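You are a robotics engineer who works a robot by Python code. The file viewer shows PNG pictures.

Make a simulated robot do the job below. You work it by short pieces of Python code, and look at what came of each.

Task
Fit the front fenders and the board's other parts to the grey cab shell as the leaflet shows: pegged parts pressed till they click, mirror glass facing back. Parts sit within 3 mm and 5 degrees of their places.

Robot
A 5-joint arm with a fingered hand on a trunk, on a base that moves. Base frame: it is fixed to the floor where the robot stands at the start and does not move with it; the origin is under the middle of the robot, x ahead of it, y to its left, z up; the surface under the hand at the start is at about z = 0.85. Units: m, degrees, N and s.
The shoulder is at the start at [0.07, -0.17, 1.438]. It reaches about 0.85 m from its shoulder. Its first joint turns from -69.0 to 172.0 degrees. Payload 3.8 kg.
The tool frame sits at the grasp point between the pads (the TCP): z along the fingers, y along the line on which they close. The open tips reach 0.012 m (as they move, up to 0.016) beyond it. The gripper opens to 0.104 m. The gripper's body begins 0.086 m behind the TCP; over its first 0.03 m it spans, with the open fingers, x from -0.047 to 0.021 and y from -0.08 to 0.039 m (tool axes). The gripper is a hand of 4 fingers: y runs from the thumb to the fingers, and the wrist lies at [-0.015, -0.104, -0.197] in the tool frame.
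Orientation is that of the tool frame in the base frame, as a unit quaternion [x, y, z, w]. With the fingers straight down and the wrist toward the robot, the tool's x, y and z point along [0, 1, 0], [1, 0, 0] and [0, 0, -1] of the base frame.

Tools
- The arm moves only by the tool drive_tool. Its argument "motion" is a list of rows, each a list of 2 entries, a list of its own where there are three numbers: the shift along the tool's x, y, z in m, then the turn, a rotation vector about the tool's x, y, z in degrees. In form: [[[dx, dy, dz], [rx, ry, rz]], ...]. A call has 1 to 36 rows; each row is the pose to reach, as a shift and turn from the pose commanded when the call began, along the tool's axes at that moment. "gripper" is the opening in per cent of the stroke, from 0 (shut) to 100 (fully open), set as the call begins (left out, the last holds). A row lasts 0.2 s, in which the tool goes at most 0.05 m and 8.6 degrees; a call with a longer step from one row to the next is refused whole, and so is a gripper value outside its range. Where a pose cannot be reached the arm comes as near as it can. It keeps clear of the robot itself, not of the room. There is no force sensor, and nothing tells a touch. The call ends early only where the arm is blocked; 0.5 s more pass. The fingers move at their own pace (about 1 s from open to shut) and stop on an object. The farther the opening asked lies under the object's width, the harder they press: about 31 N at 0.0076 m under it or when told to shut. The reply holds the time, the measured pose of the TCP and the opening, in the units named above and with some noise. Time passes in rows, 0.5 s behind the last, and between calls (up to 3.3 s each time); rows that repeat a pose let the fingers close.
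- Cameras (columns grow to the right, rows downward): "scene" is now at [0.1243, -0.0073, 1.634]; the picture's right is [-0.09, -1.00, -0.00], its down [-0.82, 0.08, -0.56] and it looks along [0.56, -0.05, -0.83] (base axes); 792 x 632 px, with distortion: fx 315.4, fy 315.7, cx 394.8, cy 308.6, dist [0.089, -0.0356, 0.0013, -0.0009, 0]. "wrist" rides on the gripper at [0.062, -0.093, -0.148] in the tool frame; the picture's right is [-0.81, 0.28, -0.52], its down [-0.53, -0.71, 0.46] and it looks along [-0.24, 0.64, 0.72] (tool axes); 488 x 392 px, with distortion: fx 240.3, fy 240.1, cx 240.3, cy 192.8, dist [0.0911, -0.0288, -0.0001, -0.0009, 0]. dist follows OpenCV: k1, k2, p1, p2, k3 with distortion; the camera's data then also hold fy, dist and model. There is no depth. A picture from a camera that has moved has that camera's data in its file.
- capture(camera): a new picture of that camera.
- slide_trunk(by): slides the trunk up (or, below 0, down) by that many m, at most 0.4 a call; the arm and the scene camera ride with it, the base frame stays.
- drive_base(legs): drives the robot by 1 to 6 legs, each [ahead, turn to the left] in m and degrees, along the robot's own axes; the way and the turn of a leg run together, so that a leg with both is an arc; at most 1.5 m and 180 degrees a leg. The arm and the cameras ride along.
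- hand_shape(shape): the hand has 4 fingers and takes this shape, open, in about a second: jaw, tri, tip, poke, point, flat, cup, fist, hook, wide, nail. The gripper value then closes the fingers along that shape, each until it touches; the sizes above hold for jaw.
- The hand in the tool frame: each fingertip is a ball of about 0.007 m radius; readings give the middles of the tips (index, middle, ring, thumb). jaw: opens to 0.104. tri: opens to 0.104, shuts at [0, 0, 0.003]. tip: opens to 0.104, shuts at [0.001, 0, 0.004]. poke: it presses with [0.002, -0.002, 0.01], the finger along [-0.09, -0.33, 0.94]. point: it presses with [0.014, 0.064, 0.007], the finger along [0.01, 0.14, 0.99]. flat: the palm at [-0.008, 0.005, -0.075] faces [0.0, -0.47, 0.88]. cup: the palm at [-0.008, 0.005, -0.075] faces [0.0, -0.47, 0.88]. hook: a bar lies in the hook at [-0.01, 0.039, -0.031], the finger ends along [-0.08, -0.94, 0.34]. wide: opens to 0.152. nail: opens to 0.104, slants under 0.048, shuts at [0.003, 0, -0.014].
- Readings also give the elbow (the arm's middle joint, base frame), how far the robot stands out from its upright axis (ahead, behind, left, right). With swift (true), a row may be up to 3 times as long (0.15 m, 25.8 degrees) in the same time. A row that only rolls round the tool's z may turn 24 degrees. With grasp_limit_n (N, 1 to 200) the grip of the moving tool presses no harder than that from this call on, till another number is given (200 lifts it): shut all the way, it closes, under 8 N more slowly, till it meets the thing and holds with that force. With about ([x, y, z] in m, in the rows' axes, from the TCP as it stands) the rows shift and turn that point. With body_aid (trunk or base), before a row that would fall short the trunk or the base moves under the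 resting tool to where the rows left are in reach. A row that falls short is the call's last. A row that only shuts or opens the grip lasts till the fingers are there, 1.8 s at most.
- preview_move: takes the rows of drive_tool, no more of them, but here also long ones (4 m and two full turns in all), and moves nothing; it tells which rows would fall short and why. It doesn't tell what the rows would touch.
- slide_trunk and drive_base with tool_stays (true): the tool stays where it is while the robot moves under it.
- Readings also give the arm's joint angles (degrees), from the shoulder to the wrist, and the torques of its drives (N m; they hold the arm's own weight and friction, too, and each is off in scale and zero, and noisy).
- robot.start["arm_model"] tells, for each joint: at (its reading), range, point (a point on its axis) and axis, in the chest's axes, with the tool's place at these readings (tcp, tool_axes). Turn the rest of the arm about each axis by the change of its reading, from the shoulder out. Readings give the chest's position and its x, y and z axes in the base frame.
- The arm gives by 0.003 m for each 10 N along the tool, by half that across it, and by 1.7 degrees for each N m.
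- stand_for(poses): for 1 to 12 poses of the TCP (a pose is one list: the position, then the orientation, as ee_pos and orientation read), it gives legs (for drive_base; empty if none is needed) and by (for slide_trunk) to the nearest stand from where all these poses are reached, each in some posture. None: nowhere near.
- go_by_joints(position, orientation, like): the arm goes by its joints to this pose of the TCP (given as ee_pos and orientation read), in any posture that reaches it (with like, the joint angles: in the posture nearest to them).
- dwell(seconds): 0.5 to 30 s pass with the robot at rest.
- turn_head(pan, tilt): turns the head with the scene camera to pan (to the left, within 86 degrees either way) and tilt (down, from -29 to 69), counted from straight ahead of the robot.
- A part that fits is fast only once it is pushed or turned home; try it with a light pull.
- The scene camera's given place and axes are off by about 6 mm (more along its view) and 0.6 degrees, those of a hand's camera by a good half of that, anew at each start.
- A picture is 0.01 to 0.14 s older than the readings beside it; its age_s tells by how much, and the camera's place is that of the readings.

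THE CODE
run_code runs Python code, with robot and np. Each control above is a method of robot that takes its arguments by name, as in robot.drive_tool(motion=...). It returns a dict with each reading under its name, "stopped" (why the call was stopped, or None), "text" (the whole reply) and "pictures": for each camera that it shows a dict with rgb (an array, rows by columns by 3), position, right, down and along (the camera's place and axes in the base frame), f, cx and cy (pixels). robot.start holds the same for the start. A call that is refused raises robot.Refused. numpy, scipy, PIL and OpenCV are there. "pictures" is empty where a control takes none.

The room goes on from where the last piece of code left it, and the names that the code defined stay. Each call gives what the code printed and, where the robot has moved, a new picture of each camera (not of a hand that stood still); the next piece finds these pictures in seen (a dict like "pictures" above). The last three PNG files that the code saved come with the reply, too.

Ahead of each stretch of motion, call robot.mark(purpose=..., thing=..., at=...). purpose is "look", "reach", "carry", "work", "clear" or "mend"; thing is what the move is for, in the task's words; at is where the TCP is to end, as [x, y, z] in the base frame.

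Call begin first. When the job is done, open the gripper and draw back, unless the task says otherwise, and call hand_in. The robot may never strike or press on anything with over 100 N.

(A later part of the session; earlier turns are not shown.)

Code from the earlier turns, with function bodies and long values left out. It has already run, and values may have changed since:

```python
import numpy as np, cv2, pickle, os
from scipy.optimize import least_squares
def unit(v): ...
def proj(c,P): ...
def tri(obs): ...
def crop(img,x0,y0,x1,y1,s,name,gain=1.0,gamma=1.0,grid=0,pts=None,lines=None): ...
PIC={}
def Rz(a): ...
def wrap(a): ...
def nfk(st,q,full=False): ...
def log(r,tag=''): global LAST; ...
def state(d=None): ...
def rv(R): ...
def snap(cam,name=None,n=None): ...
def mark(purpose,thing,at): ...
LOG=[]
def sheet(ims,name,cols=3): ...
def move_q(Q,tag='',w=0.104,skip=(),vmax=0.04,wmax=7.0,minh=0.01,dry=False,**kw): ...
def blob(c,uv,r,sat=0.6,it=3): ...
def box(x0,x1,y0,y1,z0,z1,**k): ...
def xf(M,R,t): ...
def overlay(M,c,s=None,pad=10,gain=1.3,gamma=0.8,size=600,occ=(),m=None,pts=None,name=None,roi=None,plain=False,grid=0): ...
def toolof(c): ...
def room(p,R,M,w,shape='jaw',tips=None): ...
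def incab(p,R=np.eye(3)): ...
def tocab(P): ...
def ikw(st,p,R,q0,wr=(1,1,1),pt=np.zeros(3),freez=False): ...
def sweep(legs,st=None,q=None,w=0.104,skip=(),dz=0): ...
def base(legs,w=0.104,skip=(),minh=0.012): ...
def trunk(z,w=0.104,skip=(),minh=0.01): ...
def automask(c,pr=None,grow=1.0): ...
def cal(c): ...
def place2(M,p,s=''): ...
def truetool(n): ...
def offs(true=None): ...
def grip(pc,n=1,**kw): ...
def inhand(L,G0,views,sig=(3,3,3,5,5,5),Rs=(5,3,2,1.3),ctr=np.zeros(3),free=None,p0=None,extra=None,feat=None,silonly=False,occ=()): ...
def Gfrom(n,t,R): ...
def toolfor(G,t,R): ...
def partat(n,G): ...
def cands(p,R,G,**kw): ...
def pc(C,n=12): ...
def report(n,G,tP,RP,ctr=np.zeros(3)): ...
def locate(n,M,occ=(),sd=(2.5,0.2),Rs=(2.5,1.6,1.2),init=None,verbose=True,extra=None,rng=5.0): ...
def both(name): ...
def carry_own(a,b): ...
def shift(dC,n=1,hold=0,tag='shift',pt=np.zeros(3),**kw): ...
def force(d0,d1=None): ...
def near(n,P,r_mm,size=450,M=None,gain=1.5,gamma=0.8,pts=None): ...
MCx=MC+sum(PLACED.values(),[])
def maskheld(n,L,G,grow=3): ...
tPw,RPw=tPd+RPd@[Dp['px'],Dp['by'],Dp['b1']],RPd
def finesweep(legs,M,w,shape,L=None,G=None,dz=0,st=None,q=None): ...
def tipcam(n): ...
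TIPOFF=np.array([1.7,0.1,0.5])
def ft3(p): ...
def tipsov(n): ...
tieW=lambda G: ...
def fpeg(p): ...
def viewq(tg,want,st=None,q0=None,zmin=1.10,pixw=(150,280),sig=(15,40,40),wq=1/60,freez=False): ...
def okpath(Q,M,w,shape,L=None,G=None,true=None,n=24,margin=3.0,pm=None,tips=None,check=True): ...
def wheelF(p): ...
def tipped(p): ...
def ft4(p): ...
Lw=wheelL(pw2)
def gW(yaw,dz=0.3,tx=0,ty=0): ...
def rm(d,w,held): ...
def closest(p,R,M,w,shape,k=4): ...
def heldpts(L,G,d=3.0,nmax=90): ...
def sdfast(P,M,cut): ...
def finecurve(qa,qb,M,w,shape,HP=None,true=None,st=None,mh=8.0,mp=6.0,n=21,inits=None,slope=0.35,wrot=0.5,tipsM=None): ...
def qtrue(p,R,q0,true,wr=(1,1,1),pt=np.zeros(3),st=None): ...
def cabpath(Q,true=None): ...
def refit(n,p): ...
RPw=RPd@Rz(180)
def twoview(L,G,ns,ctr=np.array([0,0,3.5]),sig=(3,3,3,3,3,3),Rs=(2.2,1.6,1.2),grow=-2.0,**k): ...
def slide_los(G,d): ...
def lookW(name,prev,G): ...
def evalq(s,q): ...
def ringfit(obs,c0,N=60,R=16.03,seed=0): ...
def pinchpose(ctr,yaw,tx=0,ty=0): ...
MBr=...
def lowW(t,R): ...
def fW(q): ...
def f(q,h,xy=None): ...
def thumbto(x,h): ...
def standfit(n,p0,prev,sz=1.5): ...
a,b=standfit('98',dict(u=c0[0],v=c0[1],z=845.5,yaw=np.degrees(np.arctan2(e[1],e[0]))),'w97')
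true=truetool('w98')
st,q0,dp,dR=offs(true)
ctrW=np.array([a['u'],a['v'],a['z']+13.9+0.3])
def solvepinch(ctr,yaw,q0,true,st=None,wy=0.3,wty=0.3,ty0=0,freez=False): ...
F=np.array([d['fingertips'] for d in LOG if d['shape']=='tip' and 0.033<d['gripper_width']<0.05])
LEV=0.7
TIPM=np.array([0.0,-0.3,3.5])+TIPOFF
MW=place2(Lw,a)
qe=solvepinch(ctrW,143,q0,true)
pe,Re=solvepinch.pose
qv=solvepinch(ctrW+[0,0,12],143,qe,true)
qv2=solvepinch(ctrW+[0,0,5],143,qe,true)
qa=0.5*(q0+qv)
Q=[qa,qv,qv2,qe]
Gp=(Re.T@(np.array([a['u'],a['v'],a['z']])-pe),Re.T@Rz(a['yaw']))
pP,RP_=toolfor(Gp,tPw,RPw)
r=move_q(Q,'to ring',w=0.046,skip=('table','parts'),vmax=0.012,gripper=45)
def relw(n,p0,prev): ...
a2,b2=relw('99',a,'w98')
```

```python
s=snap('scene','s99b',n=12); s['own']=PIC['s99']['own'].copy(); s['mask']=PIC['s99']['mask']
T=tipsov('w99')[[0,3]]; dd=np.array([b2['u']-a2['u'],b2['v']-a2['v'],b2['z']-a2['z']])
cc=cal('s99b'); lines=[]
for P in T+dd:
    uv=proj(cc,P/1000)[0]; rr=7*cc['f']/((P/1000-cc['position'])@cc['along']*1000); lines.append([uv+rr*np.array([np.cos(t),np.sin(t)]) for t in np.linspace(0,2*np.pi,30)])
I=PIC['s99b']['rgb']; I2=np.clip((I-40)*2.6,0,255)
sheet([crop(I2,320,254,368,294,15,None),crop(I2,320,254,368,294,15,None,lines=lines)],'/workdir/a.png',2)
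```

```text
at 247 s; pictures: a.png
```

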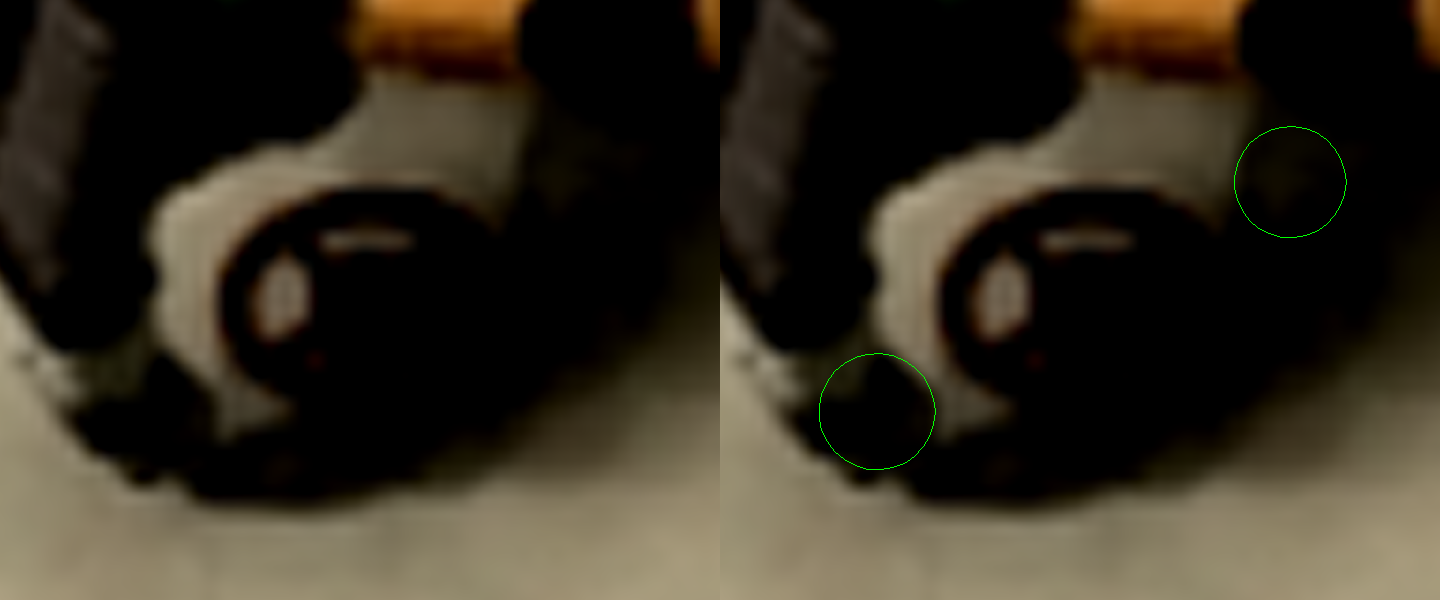

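```python
I2=np.clip((I-15)*3.0,0,255)
sheet([crop(I2,320,254,368,294,15,None,gamma=0.8),crop(I2,320,254,368,294,15,None,lines=lines,gamma=0.8)],'/workdir/a.png',2)
```

```text
at 247 s; pictures: a.png
```

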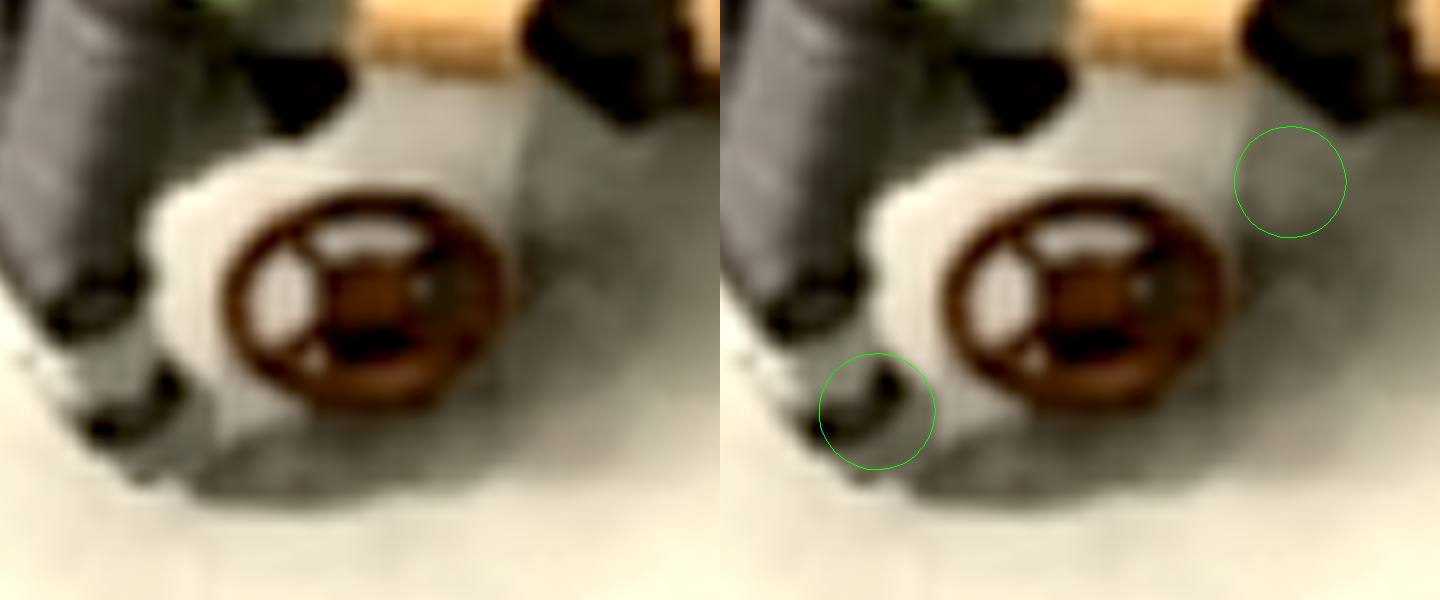

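```python
r=grip(0,n=2,grasp_limit_n=4)
both('100')
a3,b3=relw('100',a2,'w99')
```

```text
grip None 0.0327 [[-0.0007, 0.024, 0.0042], [-0.009, -0.0034, -0.0529], [-0.0251, -0.0068, -0.0611], [0.0002, -0.022, 0.0031]]
u=415.79(0.22) v=-223.57(0.60) z=847.77(0.75) yaw=-121.45(0.94)
   w100:n112/0.32
u=416.31(0.36) v=-223.56(0.35)
   s100:n44/0.40
tips rel. to ring centre (x,y,up): [[0.5, 22.0, -0.7], [1.4, -24.0, -0.1]]
at 249 s; pictures: scene, wrist, a.png
```

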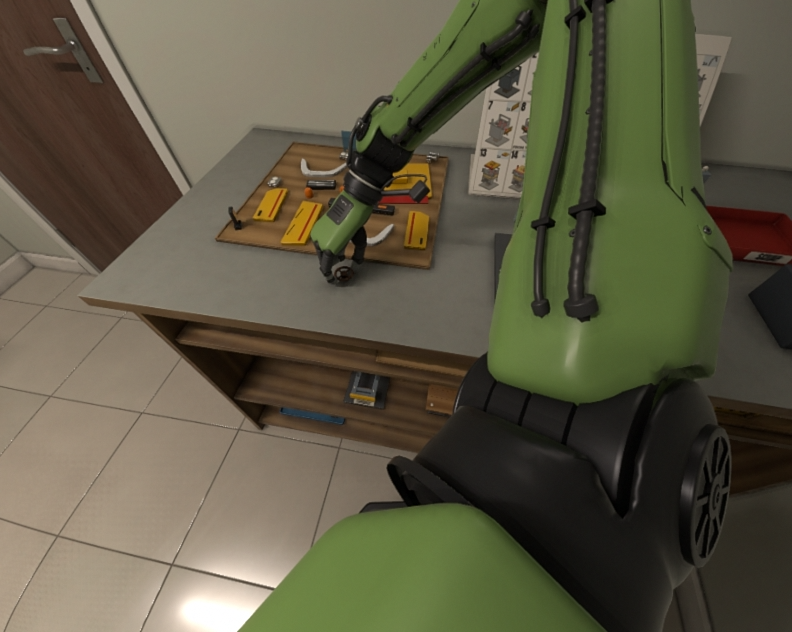

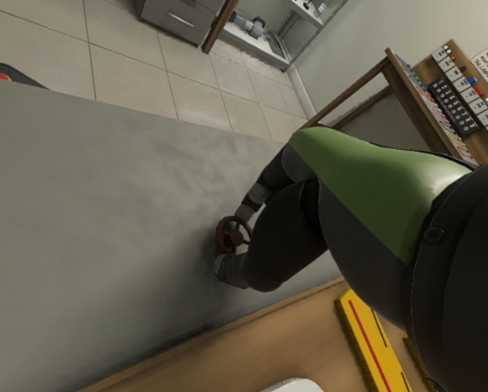

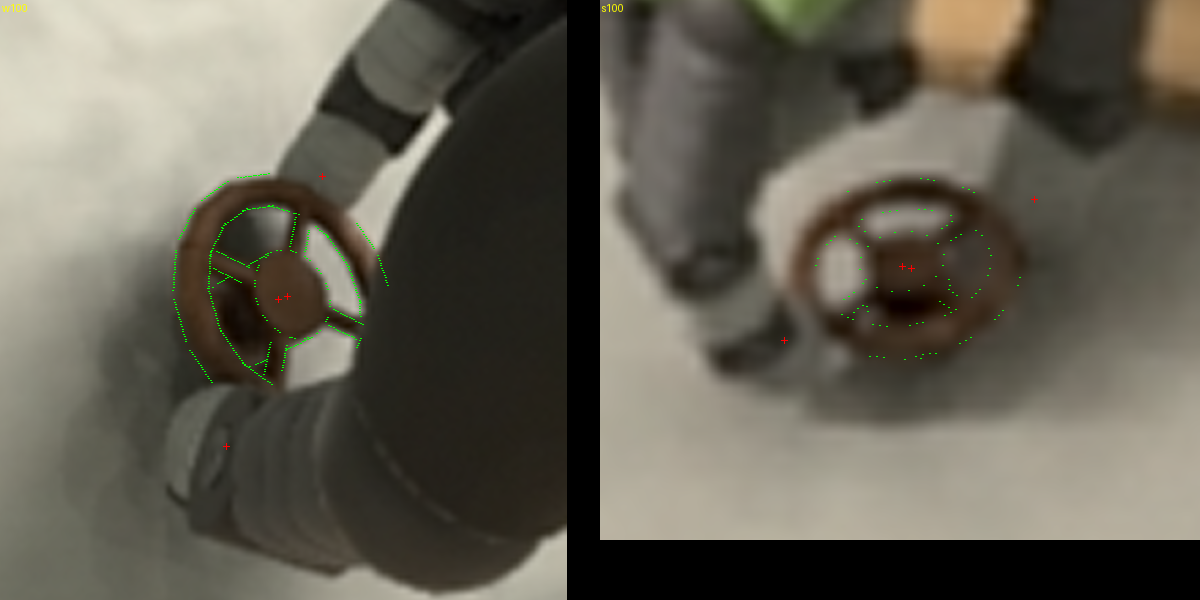

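```python
Gq=Gfrom('w100',np.array([a3['u'],a3['v'],a3['z']]),Rz(a3['yaw'])); cq=Gq[0]+Gq[1]@[0,0,13.9]
def fitW(n,G,two=True):
    c=G[0]+G[1]@[0,0,13.9]
    for v in ('w'+n,'s'+n): automask(PIC[v],toolof(PIC['w'+n]),grow=-1.5 if v[0]=='w' else -2.5)
    G=inhand(Lw,G,['w'+n,'s'+n] if two else ['w'+n],ctr=c,Rs=(2.2,1.5,1.1),sig=(2,2,2,6,6,6))
    t,R=partat('w'+n,G); T=tipsov('w'+n)[[0,3]]
    print('wheel',t.round(1),'axis in tool',G[1][:,2].round(3),'lean',np.degrees(np.arccos(R[2,2])).round(1),'tips in wheel frame',((T-t-13.9*R[:,2])@R).round(1).tolist(),'ring ctr in tool',(G[0]+13.9*G[1][:,2]).round(1))
    Mh=xf(Lw,R,t); sheet([overlay(Mh,'w'+n,size=600,gain=1.8,pad=18),overlay(Mh,'s'+n,size=600,gain=1.8,pad=10)],'/workdir/a.png',2); return G
G1=fitW('100',Gq,False); G2=fitW('100',Gq,True)
sheet([crop(PIC[n],205,205,265,275,10,None,gain=2,gamma=0.8,grid=10) for n in ('w99','w100')],'/workdir/b.png',2)
```

```text
tx=0.23(0.33) ty=-0.30(0.58) tz=-0.65(0.88) rx=1.27(0.69) ry=0.01(0.79) rz=-5.12(0.83)
   w100:n117/0.22
wheel [ 416.2 -224.2  848.4] axis in tool [-0.064  0.038 -0.997] lean 1.6 tips in wheel frame [[-4.6, -21.8, -0.7], [6.2, 22.9, -1.4]] ring ctr in tool [0.7 1.8 3.2]
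tx=0.20(0.13) ty=-0.26(0.19) tz=-0.59(0.29) rx=1.20(0.61) ry=-0.02(0.66) rz=-4.52(0.88)
   w100:n116/0.28 s100:n48/0.34
wheel [ 416.1 -224.1  848.4] axis in tool [-0.064  0.036 -0.997] lean 1.5 tips in wheel frame [[-4.3, -21.9, -0.7], [6.0, 23.0, -1.3]] ring ctr in tool [0.7 1.9 3.2]
at 249 s; pictures: a.png, b.png
```

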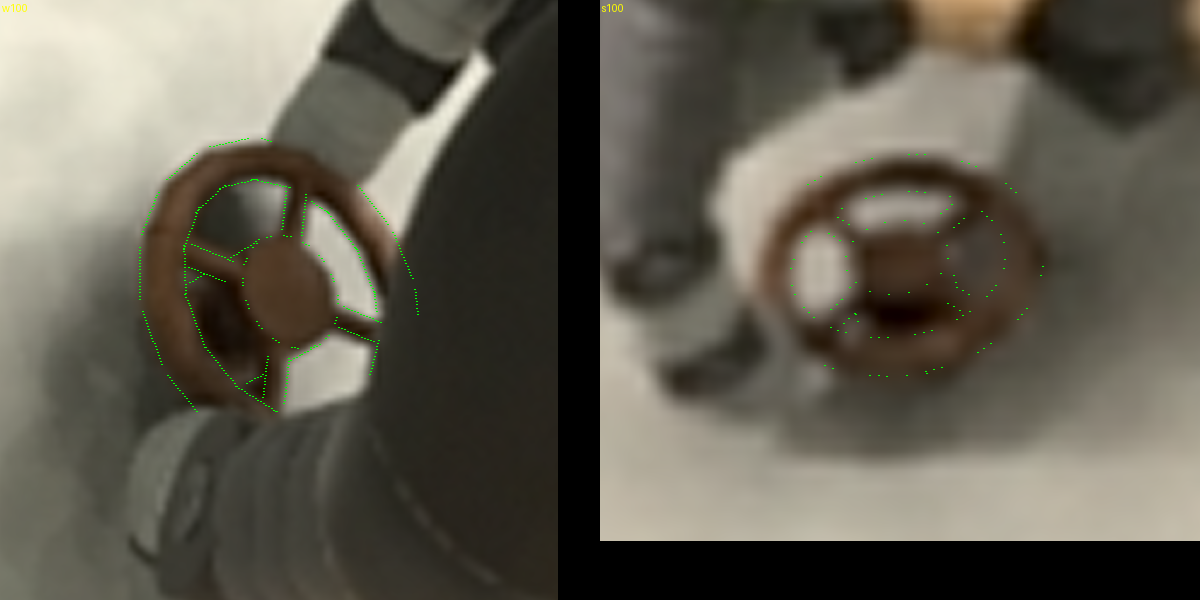

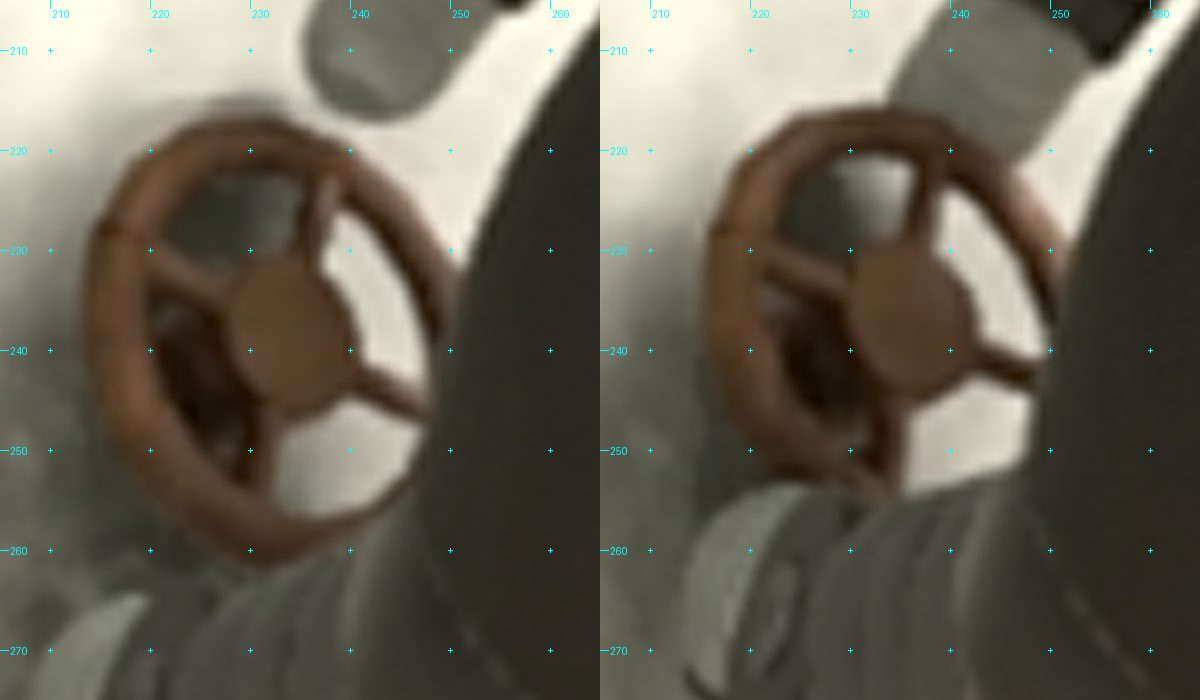

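```python
Gw=G2
def symG(G,yawT=88):
    best=min(range(4),key=lambda k:abs(wrap(np.degrees(np.arctan2(*(toolfor((G[0],G[1]@Rz(90*k)),tPw,RPw)[1][[1,0],1])))-yawT)))
    return G[0],G[1]@Rz(90*best)
Gw=symG(Gw); pP,RP_=toolfor(Gw,tPw,RPw); print('placing yaw',np.degrees(np.arctan2(RP_[1,1],RP_[0,1])),RP_[:,2],room(pP*1000,RP_,MCx,33,'tip'),room(pP*1000,RP_,MCx,42,'tip'))
st=state(); hs=np.arange(12,30,0.5); GG=np.c_[np.full(len(hs),st[0]),np.full(len(hs),st[1]),hs]
pP,RP_=toolfor(Gw,tPw,RPw@Rz(2)); C=cands(pP,RP_,GG,w=0.04,ac=0.04,mm=8); pc(C[(C[:,5]>90)&(C[:,3]<1.36)],14)
```

```text
placing yaw 77.5299150490057 [ 0.0706  0.0215 -0.9973] {'index': 8.0, 'middle': 27.6, 'ring': 33.6, 'thumb': 1.3, 'palm': 28.9, 'wrist': 57.4, 'cam': 82.4} {'index': 4.6, 'middle': 27.6, 'ring': 33.6, 'thumb': 0.5, 'palm': 28.9, 'wrist': 57.4, 'cam': 82.4}
  u -0.08 v -0.44 h  16 z 1.185 q [-27. 135. 106.  34.  90.] sens [-2.  -2.   0.4] arm 0.093
  u -0.08 v -0.44 h  17 z 1.211 q [-30. 133. 107.  31.  88.] sens [-2.1 -2.1  0.6] arm 0.093
  u -0.08 v -0.44 h  18 z 1.231 q [-32. 132. 107.  29.  86.] sens [-2.2 -2.1  0.8] arm 0.093
  u -0.08 v -0.44 h  18 z 1.246 q [-34. 131. 107.  27.  84.] sens [-2.2 -2.1  1. ] arm 0.093
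  u -0.08 v -0.44 h  18 z 1.260 q [-35. 129. 107.  26.  83.] sens [-2.3 -2.1  1.1] arm 0.093
  u -0.08 v -0.44 h  19 z 1.272 q [-36. 128. 107.  25.  82.] sens [-2.3 -2.2  1.3] arm 0.093
  u -0.08 v -0.44 h  20 z 1.282 q [-38. 127. 107.  24.  81.] sens [-2.3 -2.2  1.4] arm 0.093
  u -0.08 v -0.44 h  20 z 1.292 q [-39. 126. 107.  23.  80.] sens [-2.4 -2.2  1.6] arm 0.093
  u -0.08 v -0.44 h  20 z 1.301 q [-40. 125. 107.  22.  79.] sens [-2.4 -2.2  1.7] arm 0.093
  u -0.08 v -0.44 h  21 z 1.310 q [-41. 124. 107.  21.  78.] sens [-2.5 -2.3  1.8] arm 0.093
  u -0.08 v -0.44 h  22 z 1.318 q [-42. 123. 106.  21.  77.] sens [-2.5 -2.3  2. ] arm 0.093
  u -0.08 v -0.44 h  22 z 1.325 q [-42. 122. 106.  20.  76.] sens [-2.6 -2.3  2.1] arm 0.093
  u -0.08 v -0.44 h  22 z 1.333 q [-43. 121. 106.  20.  76.] sens [-2.6 -2.4  2.3] arm 0.093
  u -0.08 v -0.44 h  23 z 1.339 q [-44. 120. 106.  19.  75.] sens [-2.7 -2.4  2.4] arm 0.093
at 249 s; pictures: none, as the robot has not moved
```

```python
pP,RP_=toolfor(Gw,tPw,RPw@Rz(2.5))
sP=np.array([st[0],st[1],18.0,1.24]); x=ikw(sP,pP,RP_,[-34,131,107,27,84],freez=True); sP[3]=x[5]/100; qP=x[:5]; print(sP,qP.round(1))
zc=sP[3]+0.085
s2=st.copy(); s2[3]=zc
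print(finesweep([[0,18-st[2]]],MCx,33,'tip',Lw,Gw,dz=-0.055,st=s2,q=qP),sweep([[0,18-st[2]]],st=s2,q=qP,w=0.035,skip=('cab',),dz=-0.055))
mark('carry','steering wheel',pP)
r=trunk(zc,w=0.035,skip=('table','parts')); print(r['fingertips'])
both('101'); PIC['w101']['own']=carry_own('w100','w101')
Gw1=fitW('101',Gw,False)
```

```text
[-0.0773 -0.4394 18.      1.2443] [-33.5 130.7 106.8  27.8  84.2]
fine sweep {'hand': 24.7, 'part': 22.9}
22.9 {'hand': 0.178, 'arm': 0.123, 'umax': -0.077, 'end': array([-0.0773, -0.4394, 18.    ,  1.2743])}
trunk None [-0.0769 -0.4384 55.8533  1.3269]
[[0.0003, 0.024, 0.0041], [-0.0096, -0.0027, -0.0549], [-0.0248, -0.0062, -0.0618], [0.0002, -0.022, 0.0031]]
tx=0.37(0.30) ty=-0.32(0.54) tz=0.04(0.83) rx=-0.37(0.55) ry=0.31(0.67) rz=-0.30(0.82)
   w101:n137/0.18
wheel [ 416.7 -223.5 1084. ] axis in tool [-0.07   0.03  -0.997] lean 1.1 tips in wheel frame [[-3.9, -22.3, -0.7], [5.8, 22.7, -1.1]] ring ctr in tool [1.  1.5 3.3]
at 252 s; pictures: scene, wrist, a.png
```

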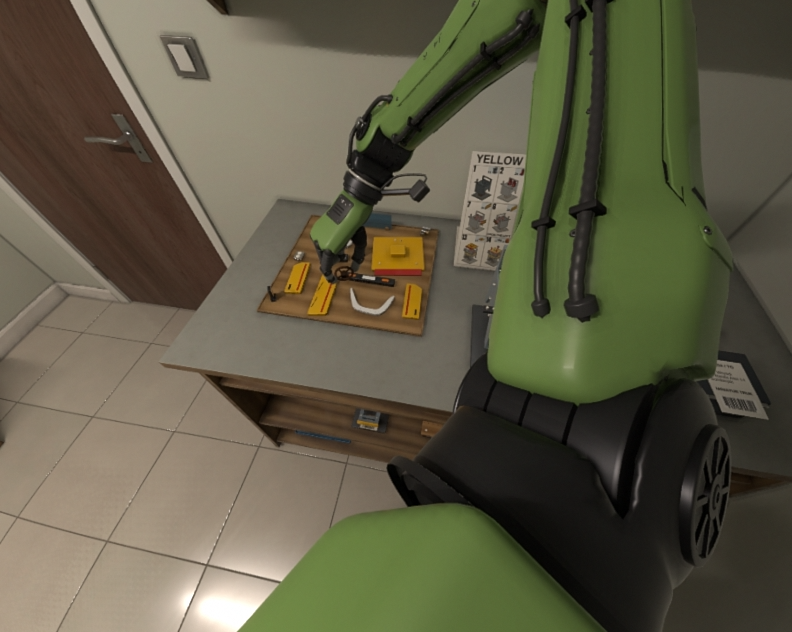

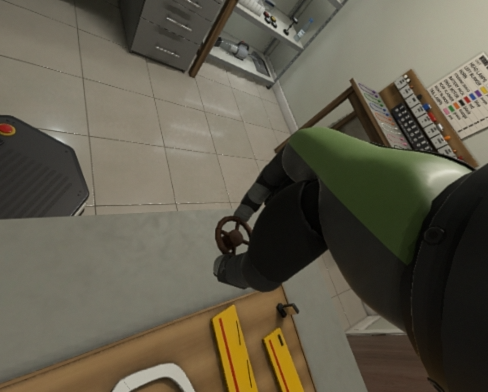

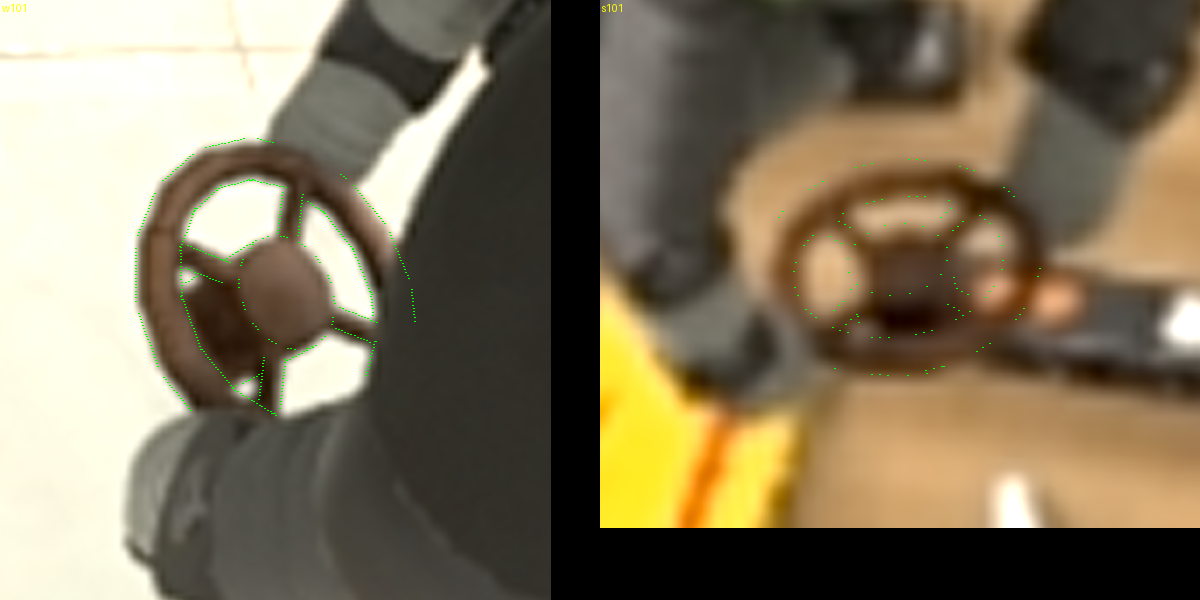

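```python
Gw=Gw1
r=move_q([qP],'placing posture',w=0.035,vmax=0.02,wmax=6)
st=state(); print(finesweep([[0,18-st[2]]],MCx,33,'tip',Lw,Gw,dz=sP[3]+0.03-st[3]))
r=base([[0,18-st[2]]],w=0.035,skip=('cab',))
assert finesweep([],MCx,33,'tip',Lw,Gw,dz=sP[3]+0.03-state()[3])>10
r=trunk(sP[3]+0.03,w=0.035,skip=('cab',)); print(r['fingertips'])
def lookW2(n,prev,G,new=True):
    if new: both(n)
    w,s='w'+n,'s'+n
    PIC[w]['own']=carry_own(prev,w); maskheld(w,Lw,G); locate(w,MCx,init=carry_own(prev,w),rng=4)
    maskheld(s,Lw,G,grow=2); locate(s,MCx,init=None,rng=3,verbose=False)
    G1=fitW(n,G,False); report(w,G1,tPw,RPw); G2=fitW(n,G1,True); report(w,G2,tPw,RPw); return G1,G2
Ga,Gb=lookW2('102','w101',Gw)
```

```text
6 rows {'hand': 0.164, 'at': 0.0, 'arm': 0.221, 'self': 0.251, 'qm': 14.2} every row is in reach
t 253.6 stop None | st [-0.0782 -0.4386 55.8533  1.3312] q [-33.6 130.4 107.2  27.   83.5] 
  tcp [ 0.431  -0.2017  1.1188] y [-0.4678  0.883   0.0389] z [ 0.046   0.0683 -0.9966] w 0.0326 tip
fine sweep {'hand': 22.7, 'part': 19.9}
19.9
{'hand': 0.177, 'arm': 0.177, 'umax': -0.078, 'end': array([-0.0782, -0.4386, 18.    ,  1.3312])}
base None [-0.0773 -0.4382 17.7812  1.326 ]
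fine sweep {'hand': 24.0, 'part': 23.6}
trunk None [-0.0775 -0.439  17.8304  1.2763]
[[0.0003, 0.024, 0.0041], [-0.0096, -0.0027, -0.0549], [-0.0248, -0.0062, -0.0618], [0.0002, -0.022, 0.0031]]
w102 n 2070 mad 0.36 true-cam [ 0.8  0.2 -1.4] [ 0.2  -0.15  0.01] true-ee [-0.   0.1 -0.5] true-fk [ 0.8  0.2 -1.4]
tx=-0.86(0.40) ty=1.42(0.70) tz=2.10(1.08) rx=-1.93(0.86) ry=0.39(1.04) rz=-2.95(0.94)
   w102:n132/0.43
wheel [ 469.8 -559.6 1048. ] axis in tool [-0.076  0.    -0.997] lean 2.5 tips in wheel frame [[-3.7, -20.9, 0.6], [8.3, 23.5, 1.6]] ring ctr in tool [0.2 3.  5.4]
w102 part off its place (part axes): mm [-0.94 -1.43 29.71] deg [-2.5   0.13  5.73]
tx=0.35(0.17) ty=-0.88(0.21) tz=-1.22(0.34) rx=0.90(0.62) ry=-0.38(0.86) rz=0.57(0.81)
   w102:n132/0.42 s102:n62/0.39
wheel [ 469.3 -560.6 1049.2] axis in tool [-0.069  0.015 -0.997] lean 1.6 tips in wheel frame [[-4.2, -21.7, -0.2], [7.4, 22.9, 0.1]] ring ctr in tool [0.5 2.1 4.1]
w102 part off its place (part axes): mm [-0.41 -0.36 30.86] deg [-1.59  0.31  5.09]
at 257 s; pictures: scene, wrist, a.png
```

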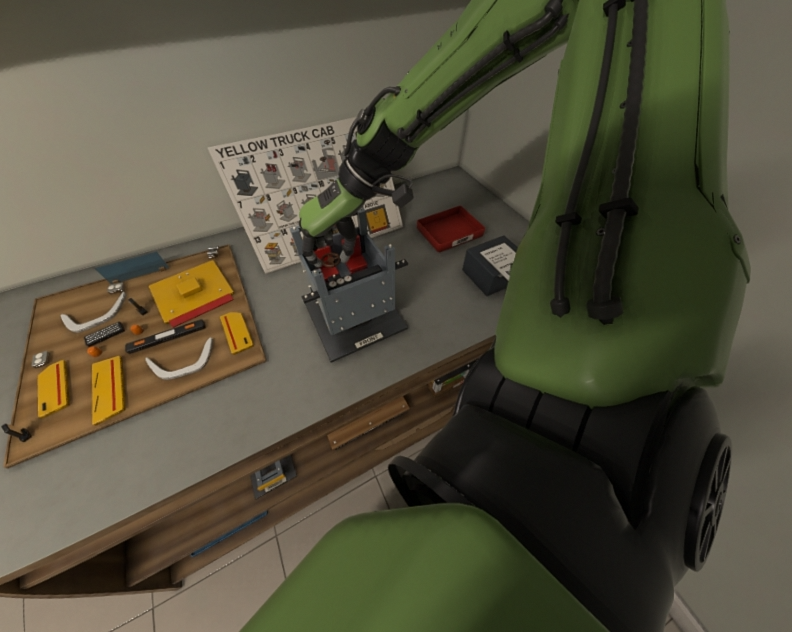

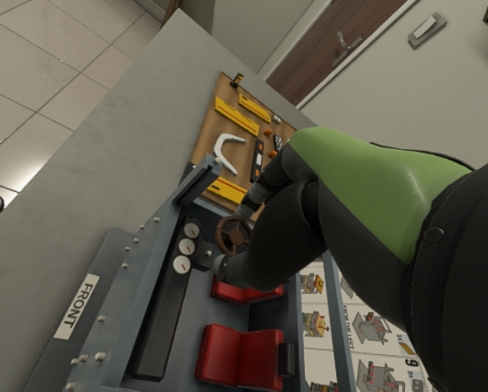

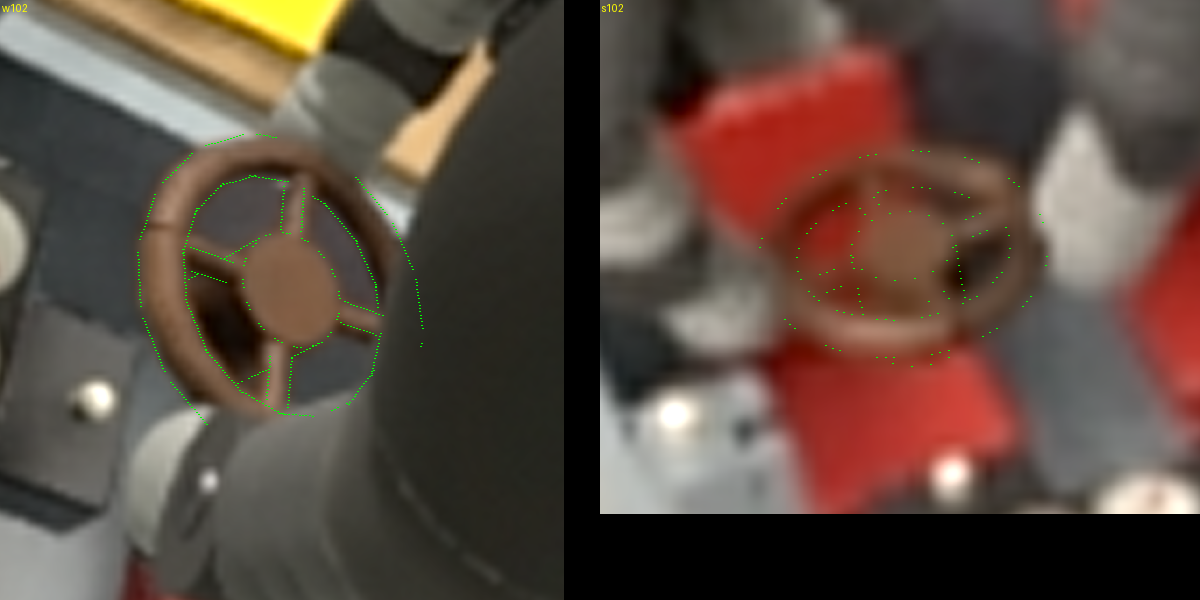

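```python
report('w102',Gw,tPw,RPw); report('w102',G2[0:1]+(Gw[1],),tPw,RPw)
pg=tPw+[0,0,3.3]
for n in ('w102','s102'):
    c=cal(n); uv=proj(c,pg/1000)[0]; b=blob(c,uv,3.6 if n[0]=='w' else 2.2); print(n,uv.round(2),b)
obs=[(cal(n),blob(cal(n),proj(cal(n),pg/1000)[0],3.6 if n[0]=='w' else 2.2)[0]) for n in ('w102','s102')]
Ptri,e=tri(obs); print(tocab(Ptri*1000),e,tocab(pg))
sheet([near('w102',pg,10,600,M=MCx,gain=1.5,pts=[pg]),near('s102',pg,14,600,M=MCx,gain=1.3,pts=[pg])],'/workdir/a.png',2)
```

```text
w102 part off its place (part axes): mm [ 0.28  0.32 31.67] deg [-0.75  0.08  2.65]
w102 part off its place (part axes): mm [-0.19  0.17 31.75] deg [-0.75  0.08  2.65]
w102 [208.14 252.8 ] (array([208.9452, 252.2366]), np.float32(168.04395), np.float32(2.2571585))
s102 [333.9  275.75] (array([333.5484, 275.1644]), np.float32(173.58344), np.float32(1.4793987))
[  47.9724   32.2765 1022.9642] [array([ 0.21, -0.09]), array([0.08, 0.07])] [  47.7935   32.024  1021.5925]
at 257 s; pictures: a.png
```

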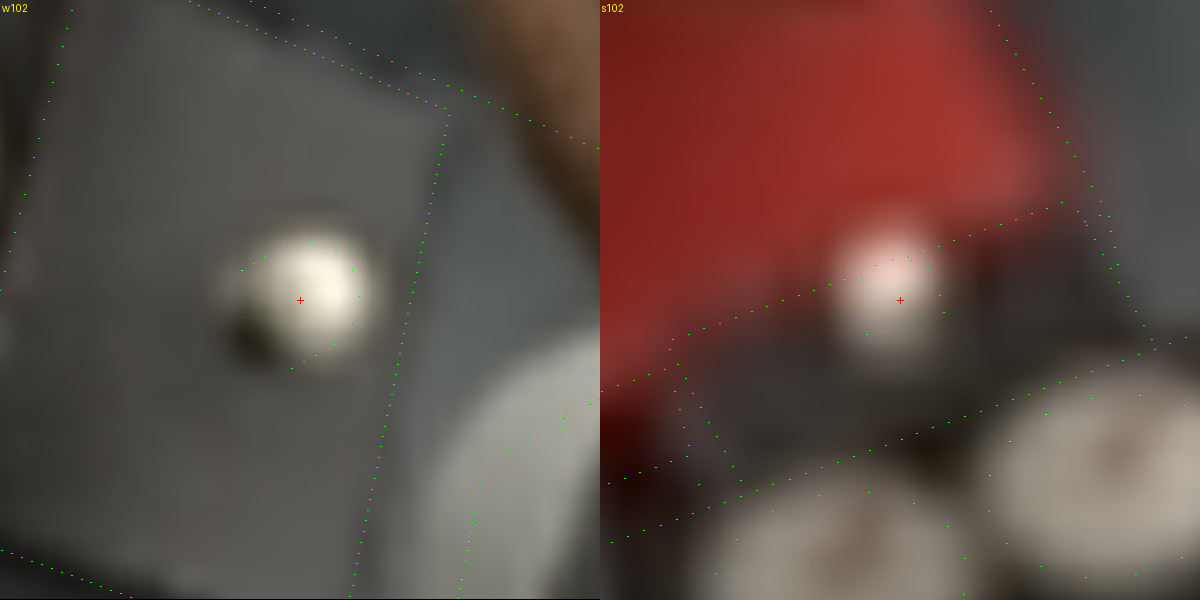

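```python
mark('carry','steering wheel',pP)
r=log(robot.slide_trunk(by=-0.0235),'trunk'); print(r['fingertips'],state())
Ga,Gb=lookW2('103','w102',Gw); report('w103',Gw,tPw,RPw)
pt,Rt=truetool('w103'); print(room(pt*1000,Rt,MCx,33,'tip',LAST['fingertips']))
```

```text
[[0.0003, 0.024, 0.0041], [-0.0096, -0.0027, -0.0549], [-0.0248, -0.0062, -0.0618], [0.0002, -0.022, 0.0031]] [-0.0776 -0.4396 17.8225  1.2535]
w103 n 1964 mad 0.34 true-cam [ 0.6  1.4 -1.1] [ 0.03 -0.15  0.03] true-ee [ 1.6  0.2 -1.1] true-fk [ 0.6  1.4 -1.1]
tx=-0.28(0.38) ty=0.16(0.64) tz=0.25(1.00) rx=-0.67(0.69) ry=-0.16(0.88) rz=-1.19(0.78)
   w103:n128/0.34
wheel [ 468.2 -560.9 1026.2] axis in tool [-0.066  0.02  -0.998] lean 1.3 tips in wheel frame [[-4.0, -22.1, -0.7], [6.6, 22.7, -0.6]] ring ctr in tool [0.8 1.7 3.5]
w103 part off its place (part axes): mm [ 0.71 -0.08  7.91] deg [-1.25  0.33  3.86]
tx=0.21(0.17) ty=-0.40(0.24) tz=-0.62(0.38) rx=0.51(0.68) ry=-0.13(0.83) rz=0.01(0.77)
   w103:n129/0.35 s103:n60/0.42
wheel [ 467.9 -561.4 1026.8] axis in tool [-0.064  0.029 -0.998] lean 0.8 tips in wheel frame [[-4.4, -22.4, -1.1], [6.2, 22.3, -1.4]] ring ctr in tool [1.  1.3 2.9]
w103 part off its place (part axes): mm [1.02 0.43 8.5 ] deg [-0.73  0.36  3.82]
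w103 part off its place (part axes): mm [1.11 0.17 8.13] deg [-0.71  0.02  2.64]
{'index': 11.9, 'middle': 35.0, 'ring': 39.4, 'thumb': 7.3, 'palm': 35.1, 'wrist': 64.3, 'cam': 89.3}
at 258 s; pictures: scene, wrist, a.png
```

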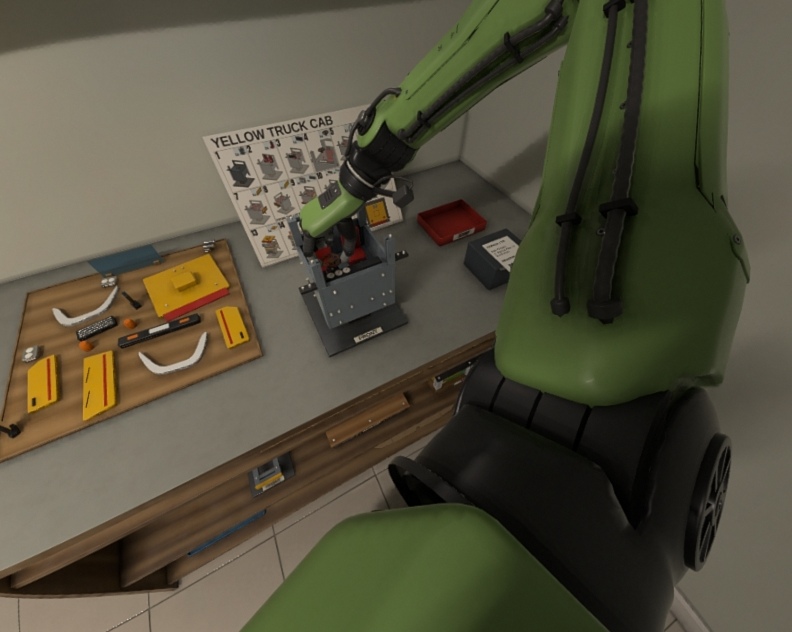

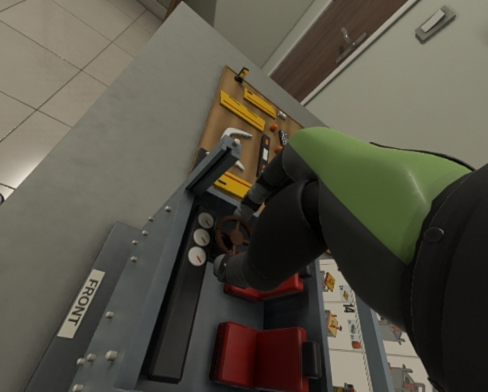

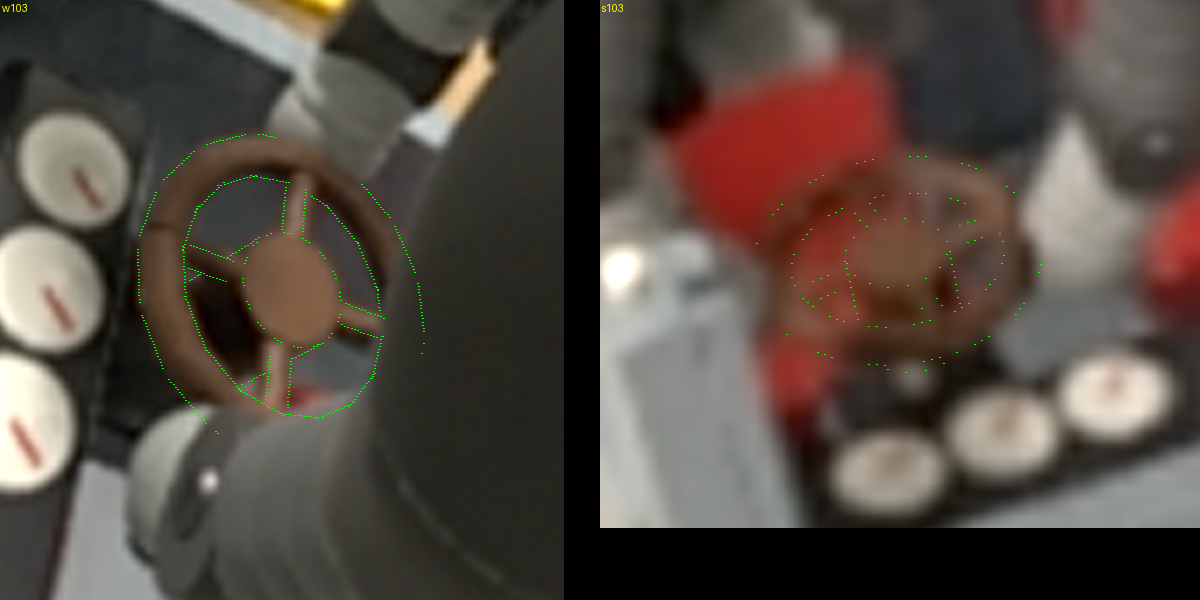

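```python
tPw=incab([47.9,32.2,1018.3])[0]
def offC(n,G):
    t,R=partat(n,G); e=t-tPw; print(n,'off (C axes)',e.round(2),'deg',rv(R@RPw.T).round(1)); return e
Gm=(0.5*(Gw[0]+Gb[0]),Gw[1]); e=offC('w103',Gm)
r=shift([-e[0],-e[1],-1.5],pt=Gm[0]/1000)
Ga,Gb=lookW2('104','w103',Gw); offC('w104',Gw); offC('w104',Gb); offC('w104',Ga)
```

```text
w103 off (C axes) [-1.17 -0.46  8.31] deg [ 0.7 -0.   2.6]
shift asked [ 1.2  0.5 -1.5] went [ 2.4  1.3 -1.4] w 0.0326 None tq [12.14  5.57 -2.93  0.28  0.13]
w104 n 1913 mad 0.34 true-cam [ 0.2  1.  -2.3] [ 0.06 -0.09 -0.05] true-ee [ 0.7 -0.3 -1.9] true-fk [ 0.2  1.  -2.3]
tx=-0.46(0.37) ty=0.48(0.63) tz=0.73(0.98) rx=-0.43(0.68) ry=-0.25(0.84) rz=-1.09(0.84)
   w104:n130/0.31
wheel [ 470.5 -559.8 1023.2] axis in tool [-0.065  0.024 -0.998] lean 1.1 tips in wheel frame [[-3.7, -21.8, -0.2], [6.8, 23.0, -0.3]] ring ctr in tool [0.6 2.  4. ]
w104 part off its place (part axes): mm [-1.45 -1.03  4.91] deg [-0.73  0.79  3.16]
tx=0.32(0.17) ty=-0.60(0.24) tz=-0.91(0.37) rx=0.32(0.66) ry=0.25(0.79) rz=-0.17(0.82)
   w104:n126/0.32 s104:n59/0.50
wheel [ 469.9 -560.4 1024.1] axis in tool [-0.069  0.03  -0.997] lean 0.7 tips in wheel frame [[-4.3, -22.3, -0.9], [6.3, 22.4, -1.3]] ring ctr in tool [0.9 1.4 3.1]
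w104 part off its place (part axes): mm [-0.88 -0.41  5.77] deg [-0.45  0.48  3.32]
w104 off (C axes) [0.77 0.55 5.58] deg [ 0.4 -0.4  2.1]
w104 off (C axes) [0.88 0.4  5.77] deg [ 0.4 -0.5  3.3]
w104 off (C axes) [1.46 1.02 4.91] deg [ 0.7 -0.8  3.2]
at 259 s; pictures: scene, wrist, a.png
```

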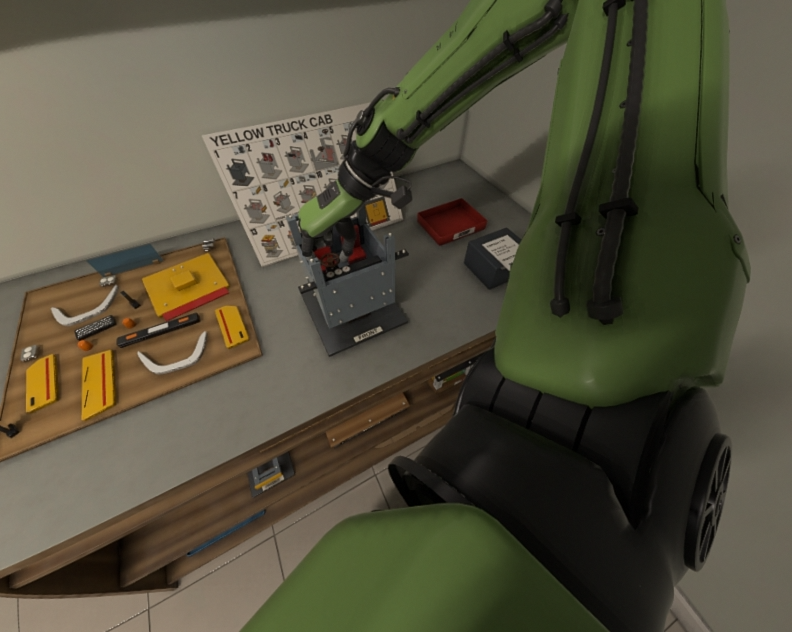

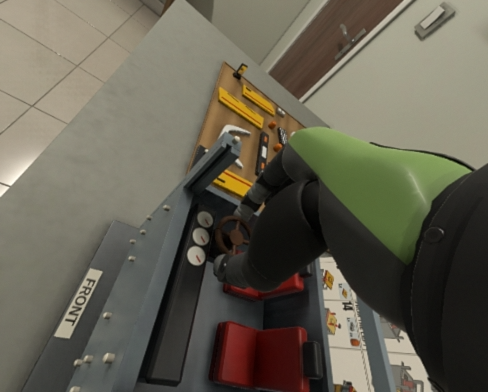

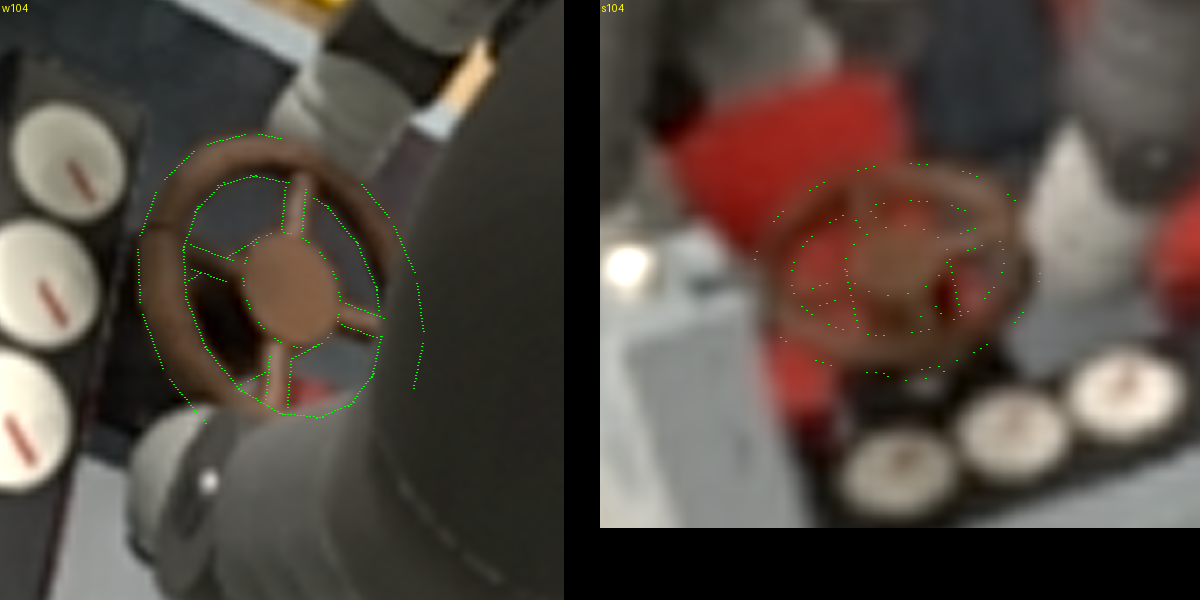

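```python
d0=LAST
r=log(robot.slide_trunk(by=-0.0025),'trunk'); print(r['fingertips'],state(),force(d0))
Ga,Gb=lookW2('105','w104',Gw); offC('w105',Gw); offC('w105',Gb); offC('w105',Ga)
sheet([crop(PIC[n],205,205,265,275,10,None,gain=2,gamma=0.8,grid=10) for n in ('w104','w105')],'/workdir/b.png',2)
```

```text
[[0.0003, 0.024, 0.0041], [-0.0096, -0.0027, -0.0549], [-0.0248, -0.0062, -0.0618], [0.0002, -0.022, 0.0031]] [-0.0775 -0.4395 17.8271  1.251 ] [ 0.1 -0.7 -2.8]
w105 n 1964 mad 0.34 true-cam [ 0.8  0.9 -1.8] [ 0.04 -0.12 -0.02] true-ee [ 1.   0.2 -1.9] true-fk [ 0.8  0.9 -1.8]
tx=-0.39(0.38) ty=0.25(0.63) tz=0.45(0.98) rx=-0.65(0.68) ry=0.78(0.83) rz=-1.52(0.84)
   w105:n125/0.30
wheel [ 469.9 -560.5 1021.3] axis in tool [-0.082  0.021 -0.996] lean 1.0 tips in wheel frame [[-4.1, -22.0, -0.5], [6.9, 22.7, -0.5]] ring ctr in tool [0.6 1.8 3.7]
w105 part off its place (part axes): mm [-0.9  -0.3   2.97] deg [-1.03 -0.1   3.63]
tx=0.25(0.18) ty=-0.49(0.26) tz=-0.72(0.41) rx=0.20(0.73) ry=0.24(0.78) rz=-0.09(0.84)
   w105:n122/0.32 s105:n57/0.63
wheel [ 469.4 -561.  1022. ] axis in tool [-0.086  0.025 -0.996] lean 1.0 tips in wheel frame [[-4.5, -22.4, -1.1], [6.4, 22.3, -1.3]] ring ctr in tool [0.9 1.3 3. ]
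w105 part off its place (part axes): mm [-0.44  0.19  3.65] deg [-0.88 -0.37  3.7 ]
w105 off (C axes) [ 0.59 -0.05  3.38] deg [ 0.4 -0.5  2. ]
w105 off (C axes) [ 0.44 -0.2   3.65] deg [0.9 0.4 3.7]
w105 off (C axes) [0.9  0.29 2.97] deg [1.  0.1 3.6]
at 260 s; pictures: scene, wrist, a.png, b.png
```

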